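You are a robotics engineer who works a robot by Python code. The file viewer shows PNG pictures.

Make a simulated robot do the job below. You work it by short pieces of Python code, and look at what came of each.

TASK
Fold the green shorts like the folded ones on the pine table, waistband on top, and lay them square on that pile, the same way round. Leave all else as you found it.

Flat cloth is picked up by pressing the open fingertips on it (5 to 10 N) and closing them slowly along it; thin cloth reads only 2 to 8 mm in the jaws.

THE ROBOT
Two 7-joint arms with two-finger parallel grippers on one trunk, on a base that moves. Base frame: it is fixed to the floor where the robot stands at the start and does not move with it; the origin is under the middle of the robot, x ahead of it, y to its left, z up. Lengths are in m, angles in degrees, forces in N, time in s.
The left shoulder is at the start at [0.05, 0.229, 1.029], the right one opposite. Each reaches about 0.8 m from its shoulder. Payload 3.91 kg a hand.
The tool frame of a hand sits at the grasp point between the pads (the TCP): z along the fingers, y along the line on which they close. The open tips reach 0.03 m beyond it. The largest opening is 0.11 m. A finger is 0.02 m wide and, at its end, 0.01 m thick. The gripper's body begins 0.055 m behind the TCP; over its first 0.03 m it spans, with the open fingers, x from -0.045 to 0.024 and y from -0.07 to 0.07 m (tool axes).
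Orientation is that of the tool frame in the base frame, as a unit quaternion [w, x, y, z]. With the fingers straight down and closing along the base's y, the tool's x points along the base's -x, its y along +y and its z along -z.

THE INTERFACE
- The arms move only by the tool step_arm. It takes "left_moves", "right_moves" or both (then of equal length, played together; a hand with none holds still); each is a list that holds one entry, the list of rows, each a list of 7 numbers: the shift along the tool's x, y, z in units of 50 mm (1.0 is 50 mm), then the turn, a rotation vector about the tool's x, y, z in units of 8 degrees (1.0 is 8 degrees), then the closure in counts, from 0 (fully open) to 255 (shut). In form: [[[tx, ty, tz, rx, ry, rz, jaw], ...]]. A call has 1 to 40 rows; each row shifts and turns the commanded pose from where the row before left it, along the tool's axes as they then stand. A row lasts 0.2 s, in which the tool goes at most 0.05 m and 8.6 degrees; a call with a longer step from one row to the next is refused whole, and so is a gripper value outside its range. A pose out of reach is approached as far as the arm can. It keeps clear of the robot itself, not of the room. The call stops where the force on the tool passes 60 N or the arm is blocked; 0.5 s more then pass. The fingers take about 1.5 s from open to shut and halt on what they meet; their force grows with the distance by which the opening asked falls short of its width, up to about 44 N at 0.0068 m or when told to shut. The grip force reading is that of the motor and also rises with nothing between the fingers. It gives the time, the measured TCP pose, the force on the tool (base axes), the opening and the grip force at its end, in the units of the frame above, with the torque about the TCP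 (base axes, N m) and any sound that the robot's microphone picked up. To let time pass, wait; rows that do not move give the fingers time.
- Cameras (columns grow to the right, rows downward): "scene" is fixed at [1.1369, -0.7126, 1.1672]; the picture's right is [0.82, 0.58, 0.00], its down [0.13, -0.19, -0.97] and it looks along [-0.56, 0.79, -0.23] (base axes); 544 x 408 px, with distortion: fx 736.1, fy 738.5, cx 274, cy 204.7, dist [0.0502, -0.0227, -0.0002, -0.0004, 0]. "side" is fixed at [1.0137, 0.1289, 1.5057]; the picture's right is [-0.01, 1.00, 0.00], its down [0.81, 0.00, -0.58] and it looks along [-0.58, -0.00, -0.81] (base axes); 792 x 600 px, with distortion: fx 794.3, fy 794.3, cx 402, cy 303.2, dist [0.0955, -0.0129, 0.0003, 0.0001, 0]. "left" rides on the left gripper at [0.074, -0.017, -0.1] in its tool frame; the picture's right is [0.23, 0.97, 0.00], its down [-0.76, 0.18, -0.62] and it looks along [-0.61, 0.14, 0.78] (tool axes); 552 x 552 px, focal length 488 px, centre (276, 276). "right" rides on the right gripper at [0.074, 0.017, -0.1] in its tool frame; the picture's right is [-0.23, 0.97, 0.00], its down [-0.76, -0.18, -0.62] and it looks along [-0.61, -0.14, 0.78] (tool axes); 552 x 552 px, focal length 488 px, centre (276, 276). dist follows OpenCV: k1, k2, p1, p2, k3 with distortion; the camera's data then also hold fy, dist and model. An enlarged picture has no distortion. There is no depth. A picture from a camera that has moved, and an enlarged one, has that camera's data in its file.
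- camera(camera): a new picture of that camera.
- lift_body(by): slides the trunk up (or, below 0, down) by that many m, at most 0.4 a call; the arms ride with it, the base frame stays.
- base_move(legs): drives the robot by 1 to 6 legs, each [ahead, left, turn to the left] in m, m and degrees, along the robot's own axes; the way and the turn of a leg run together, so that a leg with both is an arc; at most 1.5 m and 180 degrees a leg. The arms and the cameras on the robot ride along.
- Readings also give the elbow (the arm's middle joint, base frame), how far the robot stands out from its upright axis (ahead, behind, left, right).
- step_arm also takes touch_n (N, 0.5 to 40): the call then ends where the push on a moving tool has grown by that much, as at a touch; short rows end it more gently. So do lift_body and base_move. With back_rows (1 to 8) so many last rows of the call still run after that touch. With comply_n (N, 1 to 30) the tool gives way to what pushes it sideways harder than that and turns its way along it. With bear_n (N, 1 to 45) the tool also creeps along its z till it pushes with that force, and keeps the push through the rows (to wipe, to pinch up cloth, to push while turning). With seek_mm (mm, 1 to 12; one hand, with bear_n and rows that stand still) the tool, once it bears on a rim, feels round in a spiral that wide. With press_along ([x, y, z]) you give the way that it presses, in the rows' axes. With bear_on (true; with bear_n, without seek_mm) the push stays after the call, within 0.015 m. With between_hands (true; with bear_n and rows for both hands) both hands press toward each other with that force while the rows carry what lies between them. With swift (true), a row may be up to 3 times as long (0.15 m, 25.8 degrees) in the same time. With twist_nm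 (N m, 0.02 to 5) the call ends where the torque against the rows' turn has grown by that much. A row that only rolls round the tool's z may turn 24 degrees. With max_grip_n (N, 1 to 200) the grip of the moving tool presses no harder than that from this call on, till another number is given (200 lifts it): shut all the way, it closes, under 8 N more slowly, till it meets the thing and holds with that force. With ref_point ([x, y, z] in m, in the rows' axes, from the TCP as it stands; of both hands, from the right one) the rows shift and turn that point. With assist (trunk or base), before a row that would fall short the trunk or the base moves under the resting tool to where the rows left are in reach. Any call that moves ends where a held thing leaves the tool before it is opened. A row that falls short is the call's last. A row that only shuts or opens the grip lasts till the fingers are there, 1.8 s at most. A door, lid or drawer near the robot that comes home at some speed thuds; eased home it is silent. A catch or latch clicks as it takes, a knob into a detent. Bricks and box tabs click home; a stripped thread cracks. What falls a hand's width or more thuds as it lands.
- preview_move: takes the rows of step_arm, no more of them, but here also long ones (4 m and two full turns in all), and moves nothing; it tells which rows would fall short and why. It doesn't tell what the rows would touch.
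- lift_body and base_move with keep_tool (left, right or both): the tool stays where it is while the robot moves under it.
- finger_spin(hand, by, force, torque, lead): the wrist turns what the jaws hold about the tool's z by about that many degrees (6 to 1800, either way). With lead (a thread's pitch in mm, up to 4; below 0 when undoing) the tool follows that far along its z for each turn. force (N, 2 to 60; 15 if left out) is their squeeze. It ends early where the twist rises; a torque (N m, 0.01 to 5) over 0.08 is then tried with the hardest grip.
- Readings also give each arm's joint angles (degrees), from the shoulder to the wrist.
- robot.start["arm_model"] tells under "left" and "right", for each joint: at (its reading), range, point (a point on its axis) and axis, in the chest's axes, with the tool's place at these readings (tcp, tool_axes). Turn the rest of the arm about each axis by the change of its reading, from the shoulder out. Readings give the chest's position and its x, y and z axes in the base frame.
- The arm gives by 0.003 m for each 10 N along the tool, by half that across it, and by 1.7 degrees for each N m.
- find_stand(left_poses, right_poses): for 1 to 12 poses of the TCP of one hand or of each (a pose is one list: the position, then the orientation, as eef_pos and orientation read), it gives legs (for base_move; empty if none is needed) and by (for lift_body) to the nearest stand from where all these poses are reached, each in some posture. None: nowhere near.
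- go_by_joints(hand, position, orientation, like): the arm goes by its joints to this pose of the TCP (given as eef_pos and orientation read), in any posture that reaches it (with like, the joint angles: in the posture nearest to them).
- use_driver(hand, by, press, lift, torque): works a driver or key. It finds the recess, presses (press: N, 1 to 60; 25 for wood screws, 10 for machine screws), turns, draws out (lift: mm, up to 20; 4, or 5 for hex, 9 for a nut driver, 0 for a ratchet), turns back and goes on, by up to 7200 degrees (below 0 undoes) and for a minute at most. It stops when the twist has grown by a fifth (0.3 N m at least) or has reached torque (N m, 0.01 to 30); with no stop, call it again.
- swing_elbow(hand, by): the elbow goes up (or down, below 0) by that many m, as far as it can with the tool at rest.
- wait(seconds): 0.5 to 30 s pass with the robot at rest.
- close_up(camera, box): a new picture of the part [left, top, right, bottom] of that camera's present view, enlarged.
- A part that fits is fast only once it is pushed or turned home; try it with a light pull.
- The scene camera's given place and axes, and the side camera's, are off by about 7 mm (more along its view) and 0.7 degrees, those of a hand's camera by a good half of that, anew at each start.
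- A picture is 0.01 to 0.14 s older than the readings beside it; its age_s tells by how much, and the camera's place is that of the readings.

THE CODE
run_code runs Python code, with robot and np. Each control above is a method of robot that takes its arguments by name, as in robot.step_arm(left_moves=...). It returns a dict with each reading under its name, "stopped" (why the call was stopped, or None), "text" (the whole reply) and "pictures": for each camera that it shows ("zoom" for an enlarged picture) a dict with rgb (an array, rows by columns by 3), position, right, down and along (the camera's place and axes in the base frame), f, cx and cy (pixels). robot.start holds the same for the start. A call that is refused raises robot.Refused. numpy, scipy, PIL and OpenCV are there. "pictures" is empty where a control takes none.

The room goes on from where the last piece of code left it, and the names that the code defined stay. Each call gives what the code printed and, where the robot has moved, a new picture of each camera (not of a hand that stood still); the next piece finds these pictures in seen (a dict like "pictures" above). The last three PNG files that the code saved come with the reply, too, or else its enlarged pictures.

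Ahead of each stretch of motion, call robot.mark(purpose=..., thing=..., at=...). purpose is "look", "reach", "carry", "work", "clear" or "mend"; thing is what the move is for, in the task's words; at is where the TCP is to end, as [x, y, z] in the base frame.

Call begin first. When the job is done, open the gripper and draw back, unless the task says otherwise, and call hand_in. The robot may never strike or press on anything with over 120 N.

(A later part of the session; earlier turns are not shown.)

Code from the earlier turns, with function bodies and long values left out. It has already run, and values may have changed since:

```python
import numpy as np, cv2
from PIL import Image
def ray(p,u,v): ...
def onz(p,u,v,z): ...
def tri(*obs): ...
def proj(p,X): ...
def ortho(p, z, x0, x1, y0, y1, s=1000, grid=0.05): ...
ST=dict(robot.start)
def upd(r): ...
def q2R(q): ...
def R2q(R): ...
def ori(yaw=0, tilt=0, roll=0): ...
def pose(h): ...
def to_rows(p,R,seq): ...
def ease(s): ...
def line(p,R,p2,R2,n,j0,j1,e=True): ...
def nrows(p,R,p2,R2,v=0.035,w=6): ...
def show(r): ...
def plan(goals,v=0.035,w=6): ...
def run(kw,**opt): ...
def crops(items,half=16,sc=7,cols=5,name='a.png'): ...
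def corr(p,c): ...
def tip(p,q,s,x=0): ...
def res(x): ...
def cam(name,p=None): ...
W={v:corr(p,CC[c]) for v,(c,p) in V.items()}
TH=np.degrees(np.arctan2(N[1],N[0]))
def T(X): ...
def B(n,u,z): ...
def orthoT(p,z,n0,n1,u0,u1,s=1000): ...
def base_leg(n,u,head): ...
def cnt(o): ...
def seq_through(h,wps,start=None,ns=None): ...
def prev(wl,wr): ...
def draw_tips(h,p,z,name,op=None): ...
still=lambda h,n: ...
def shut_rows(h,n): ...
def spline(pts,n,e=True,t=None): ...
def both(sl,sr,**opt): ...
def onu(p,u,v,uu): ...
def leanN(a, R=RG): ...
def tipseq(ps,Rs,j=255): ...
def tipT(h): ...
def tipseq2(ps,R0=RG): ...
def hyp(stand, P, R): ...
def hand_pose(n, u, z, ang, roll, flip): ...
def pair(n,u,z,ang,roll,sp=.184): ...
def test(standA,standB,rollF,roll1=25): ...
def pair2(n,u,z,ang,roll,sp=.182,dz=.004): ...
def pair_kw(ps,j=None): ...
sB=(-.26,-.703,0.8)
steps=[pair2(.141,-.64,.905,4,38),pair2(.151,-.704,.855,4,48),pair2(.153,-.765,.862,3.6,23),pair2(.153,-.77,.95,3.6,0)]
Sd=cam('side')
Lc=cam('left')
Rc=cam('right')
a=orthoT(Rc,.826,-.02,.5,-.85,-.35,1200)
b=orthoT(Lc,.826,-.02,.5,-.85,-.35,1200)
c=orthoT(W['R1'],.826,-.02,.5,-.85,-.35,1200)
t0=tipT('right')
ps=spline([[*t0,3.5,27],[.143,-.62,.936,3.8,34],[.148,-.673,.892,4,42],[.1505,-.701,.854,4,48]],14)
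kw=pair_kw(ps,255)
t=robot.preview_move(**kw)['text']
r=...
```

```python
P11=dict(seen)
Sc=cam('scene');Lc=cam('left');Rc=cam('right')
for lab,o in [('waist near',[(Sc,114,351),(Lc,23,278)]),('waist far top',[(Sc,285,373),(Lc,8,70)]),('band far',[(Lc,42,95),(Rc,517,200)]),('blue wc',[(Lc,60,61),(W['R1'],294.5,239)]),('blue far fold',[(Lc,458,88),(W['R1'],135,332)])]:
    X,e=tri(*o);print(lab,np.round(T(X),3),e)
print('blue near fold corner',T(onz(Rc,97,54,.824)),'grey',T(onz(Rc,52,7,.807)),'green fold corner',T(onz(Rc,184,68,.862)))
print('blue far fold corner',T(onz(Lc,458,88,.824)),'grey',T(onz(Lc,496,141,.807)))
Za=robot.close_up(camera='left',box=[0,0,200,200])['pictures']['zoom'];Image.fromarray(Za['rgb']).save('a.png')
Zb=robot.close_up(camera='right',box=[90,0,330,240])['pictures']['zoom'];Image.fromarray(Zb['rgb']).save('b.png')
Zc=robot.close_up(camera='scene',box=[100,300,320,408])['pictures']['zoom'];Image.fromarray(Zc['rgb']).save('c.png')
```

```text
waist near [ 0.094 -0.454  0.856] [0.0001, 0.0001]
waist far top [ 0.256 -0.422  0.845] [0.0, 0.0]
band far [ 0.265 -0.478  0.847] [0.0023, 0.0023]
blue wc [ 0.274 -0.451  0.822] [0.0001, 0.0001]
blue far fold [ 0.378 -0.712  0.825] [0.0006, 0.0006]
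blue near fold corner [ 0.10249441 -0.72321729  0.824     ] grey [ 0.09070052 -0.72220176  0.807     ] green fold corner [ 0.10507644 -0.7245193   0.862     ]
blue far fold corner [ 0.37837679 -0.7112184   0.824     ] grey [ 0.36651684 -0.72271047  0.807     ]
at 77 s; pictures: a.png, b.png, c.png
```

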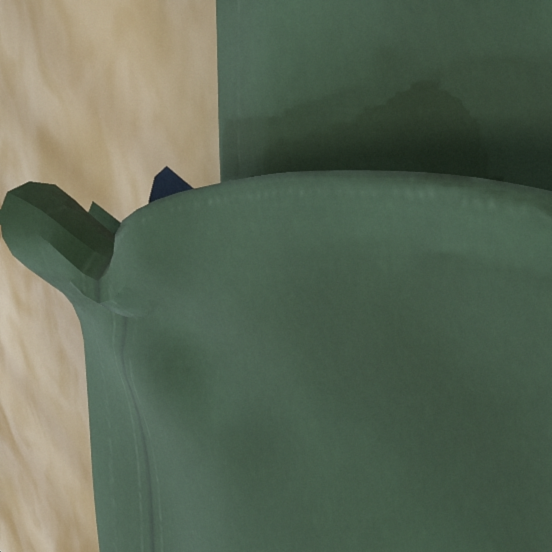

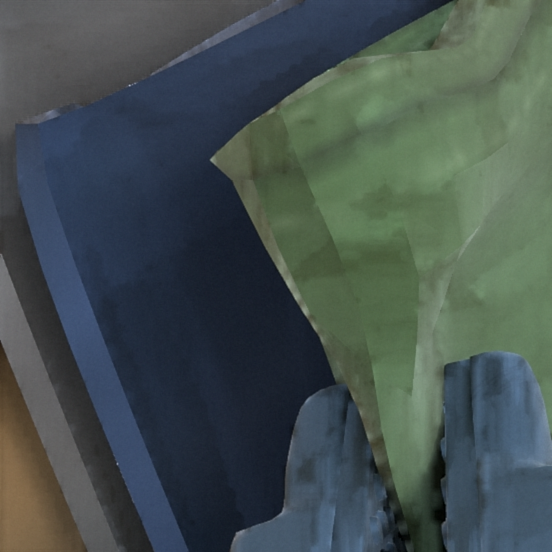

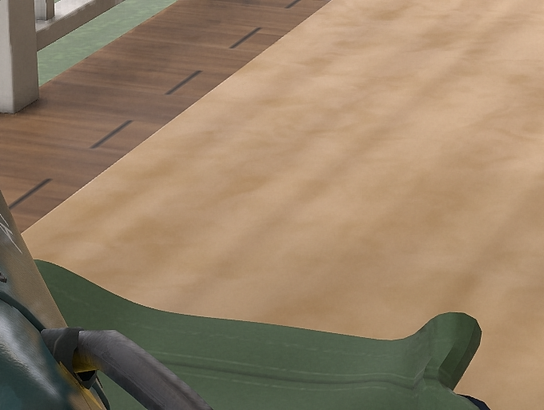

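```python
j4=cnt(.04)
ps=spline([[.1505,-.701,.854,4,48,255],[.151,-.720,.853,4,36,j4],[.153,-.755,.856,4,25,j4],[.154,-.775,.868,4,17,j4],[.154,-.775,.93,4,8,j4]],13,t=[0,.36,.62,.78,1],e=False)
kw=pair_kw(ps)
t=robot.preview_move(**kw)['text'];print(t)
if 'every row' in t:
    robot.mark(purpose='clear',thing='the green shorts',at=list(pair2(*ps[-1][:5])[1][0]))
    r=run(kw);print(tipT('left'),tipT('right'))
```

```text
every row is in reach
t 80.9 stopped None
left [0.9625, -0.5097, 0.9642] [-0.068, 0.981, 0.179, -0.015] F [-0.1, 0.0, 0.0] open 0.0392 grip 0.1 J [110.6, 2.4, -111.9, 42.6, 114.8, -98.7, -124.4]
right [0.7915, -0.5761, 0.959] [-0.013, -0.177, 0.982, 0.07] F [0.2, 0.0, 0.2] open 0.0386 grip 0.1 J [104.9, 15.5, -86.8, 92.9, -71.1, 89.1, -120.2]
base [0.3799, -0.6034, 1.3] chest [0.3802, -0.6068, 1.0301] out [0.68, 0.3, 0.3, 0.35]

[ 0.33649844 -0.76179316  0.93449116] [ 0.15375057 -0.77587913  0.92930392]
at 81 s; pictures: scene, right, left, side
```

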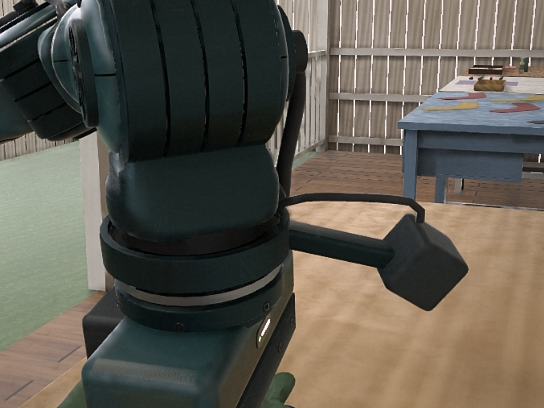

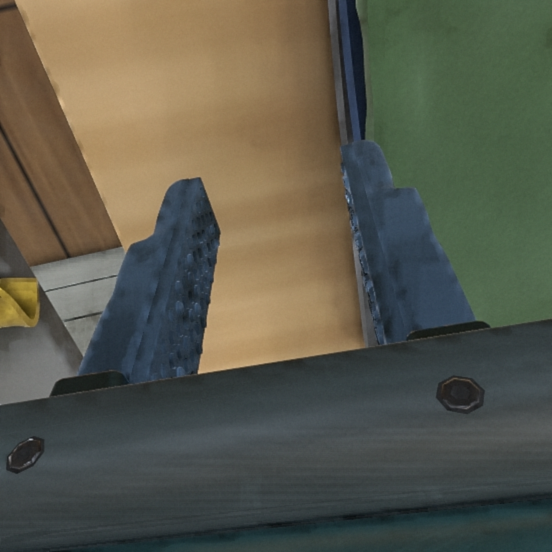

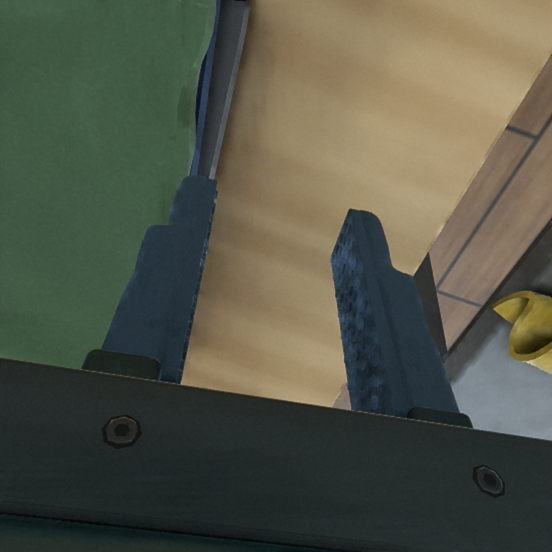

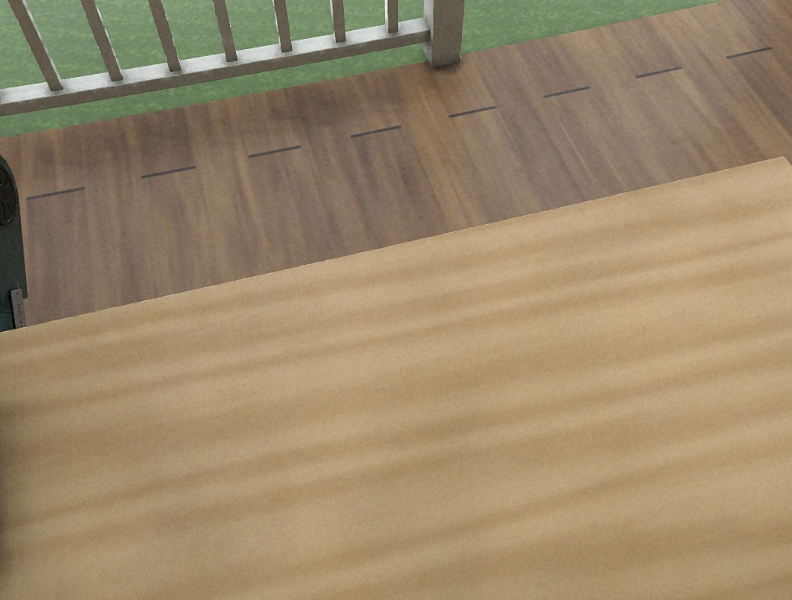

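```python
kw=plan({'left':(B(.21,-.33,1.08),ori(TH-100,10),0),'right':(B(.07,-.64,1.12),ori(TH+10,4),0)},v=0.045,w=8)
t=robot.preview_move(**kw)['text'];print(t)
if 'every row' in t:
    robot.mark(purpose='clear',thing='the green shorts',at=list(B(.07,-.64,1.12)))
    r=run(kw)
```

```text
left hand would fall short: row 14 (row 14: joint 1, 6 at its end (1 is at the shoulder); short by 0.004 m and 1.0 degrees; another posture of the arm reaches the last pose; with assist the robot looks for a place from which the rows are in reach)
at 81 s; pictures: scene, side
```

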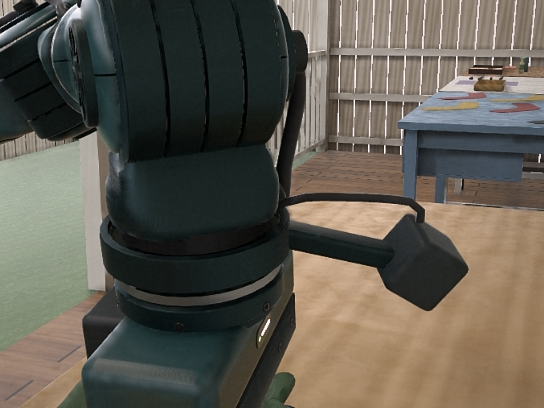

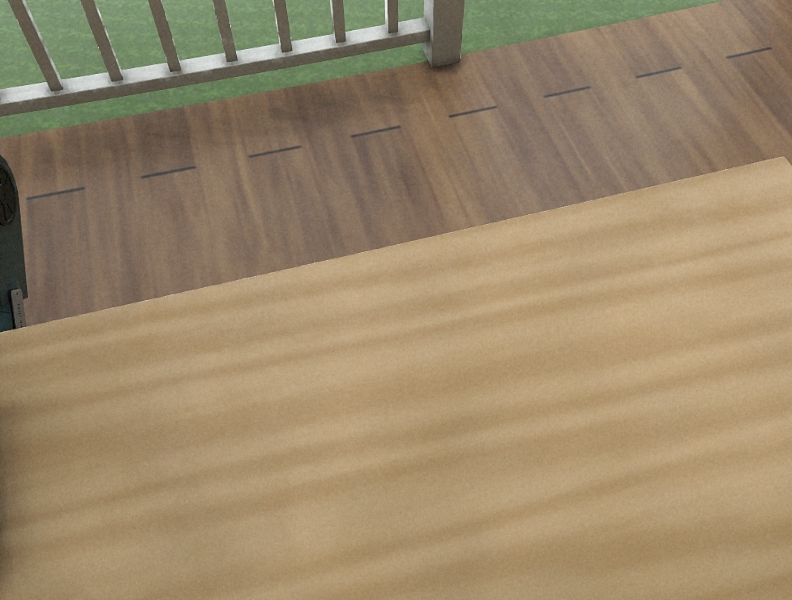

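```python
kw=plan({'left':(B(.22,-.32,1.03),ori(TH-100,8),0),'right':(B(.07,-.64,1.12),ori(TH+10,4),0)},v=0.045,w=8)
t=robot.preview_move(**kw)['text'];print(t)
if 'every row' in t:
    robot.mark(purpose='clear',thing='the green shorts',at=list(B(.07,-.64,1.12)))
    r=run(kw)
```

```text
every row is in reach
t 84.2 stopped None
left [0.7192, -0.118, 1.0293] [0.055, 0.661, 0.747, -0.045] F [0.3, -0.3, -0.4] open 0.1098 grip 0.0 J [154.3, 83.1, -125.5, 93.2, 107.5, -115.3, -70.5]
right [0.6696, -0.4677, 1.1193] [0.035, -0.233, 0.972, 0.009] F [0.1, -0.1, 0.5] open 0.11 grip 0.0 J [129.4, -8.7, -77.0, 75.6, -56.7, 101.8, -113.0]
base [0.3799, -0.6034, 1.3] chest [0.3803, -0.607, 1.0301] out [0.42, 0.3, 0.6, 0.3]
at 84 s; pictures: scene, right, left, side
```

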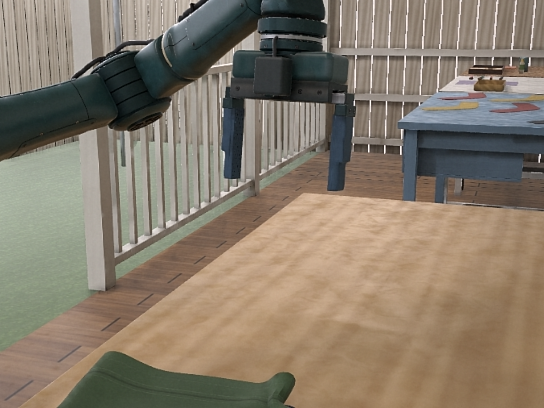

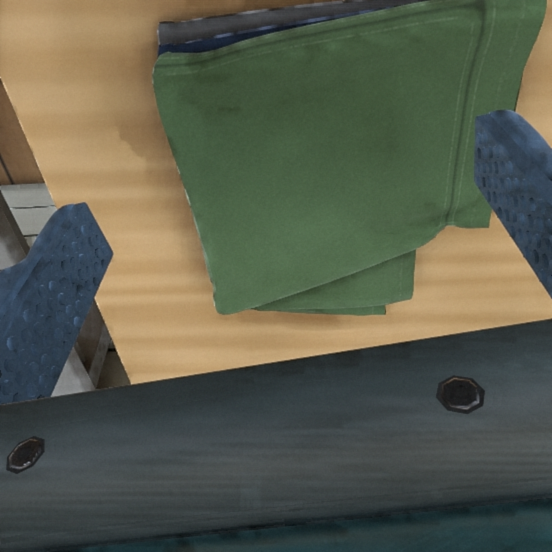

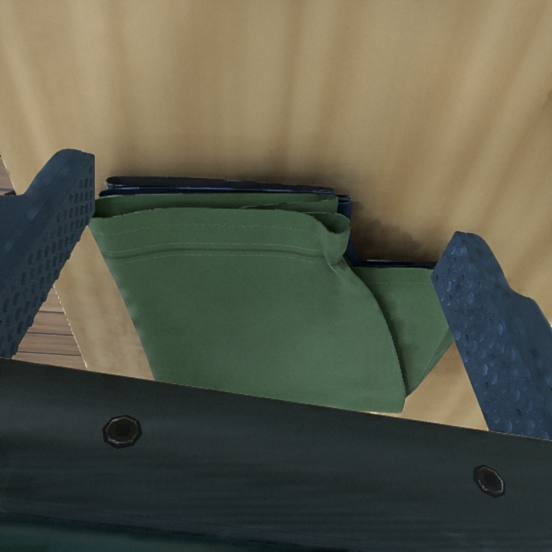

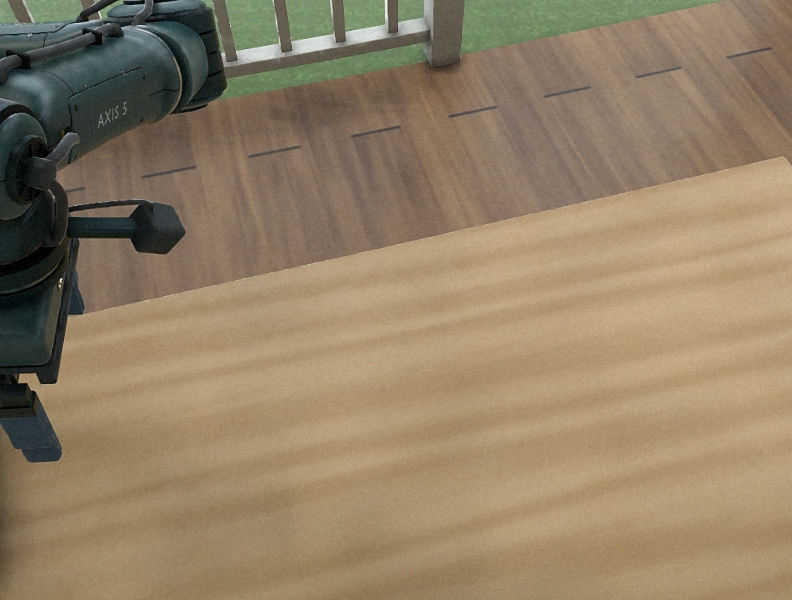

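```python
P12=dict(seen)
Sc=cam('scene');Lc=cam('left');Rc=cam('right')
a=orthoT(Rc,.848,0,.47,-.82,-.38,1400);c=orthoT(W['R1'],.826,0,.47,-.82,-.38,1400)
out=np.array([[.08,-.459],[.272,-.451],[.277,-.492],[.33,-.58],[.378,-.712],[.1025,-.726]])
px=np.stack([(-.38-out[:,1])*1400,(.47-out[:,0])*1400],1).astype(np.int32)
for im in(a,c): cv2.polylines(im,[px],True,(255,60,60),1)
Image.fromarray(np.hstack([a,c])).save('a.png')
Za=robot.close_up(camera='left',box=[80,100,460,480])['pictures']['zoom'];Image.fromarray(Za['rgb'][::-1,::-1]).save('b.png')
Zb=robot.close_up(camera='right',box=[130,0,552,422])['pictures']['zoom'];Image.fromarray(Zb['rgb'][::-1,::-1]).save('c.png')
for lab,o in [('far fold corner',[(Lc,402,411),(Rc,221,314)]),('waist far',[(Lc,346,228),(Rc,489,226)]),('waist near',[(Lc,89,217),(Sc,108,352)])]:
    X,e=tri(*o);print(lab,np.round(T(X),3),e)
```

```text
far fold corner [ 0.371 -0.709  0.858] [0.0012, 0.0012]
waist far [ 0.269 -0.45   0.862] [0.001, 0.001]
waist near [ 0.089 -0.458  0.857] [0.0012, 0.0012]
at 84 s; pictures: a.png, b.png, c.png
```

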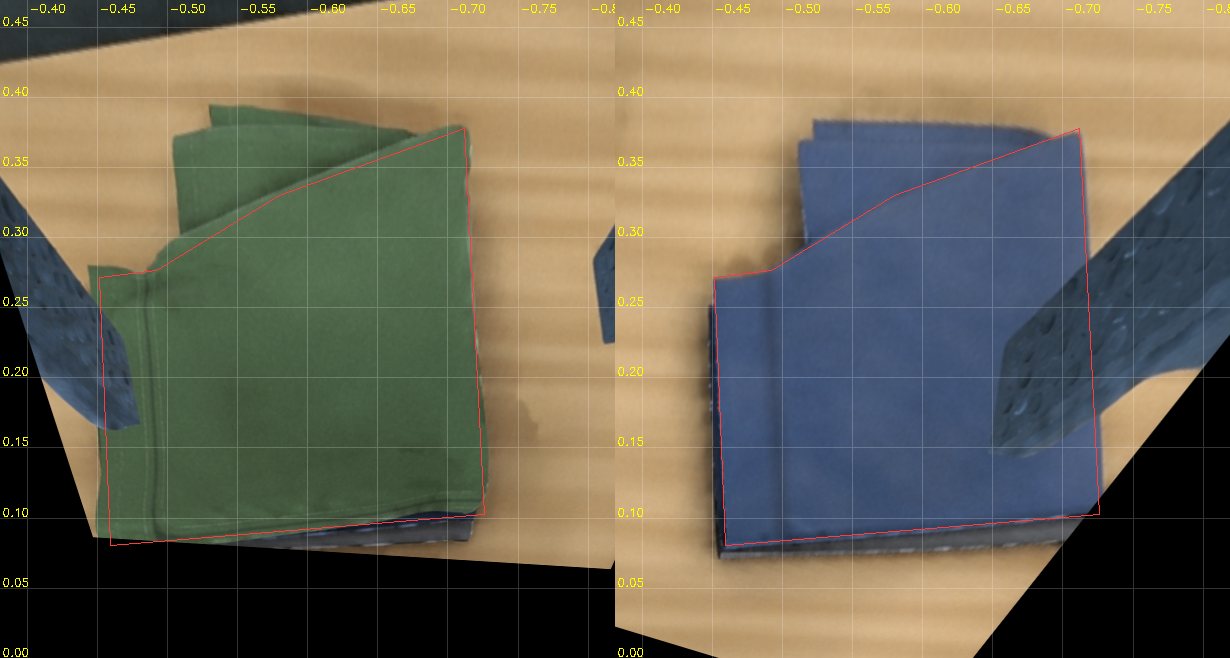

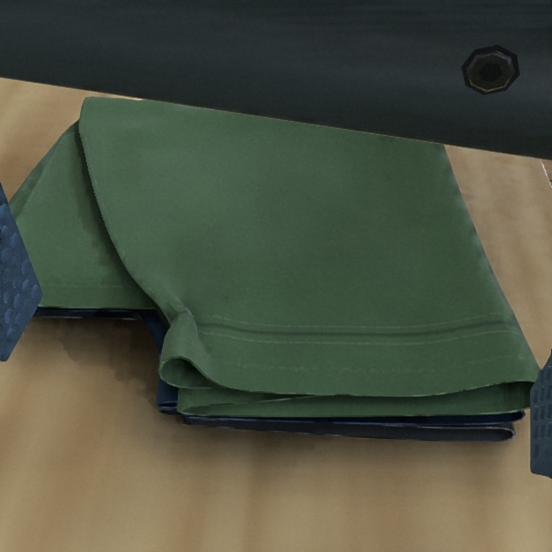

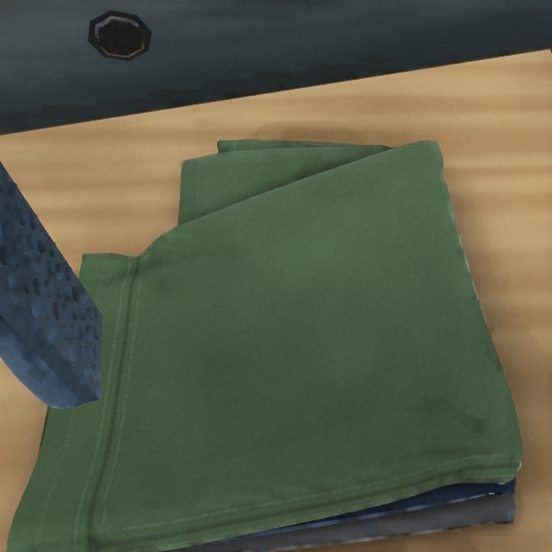

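Request:
hand_in()

```text
Handed in.
```

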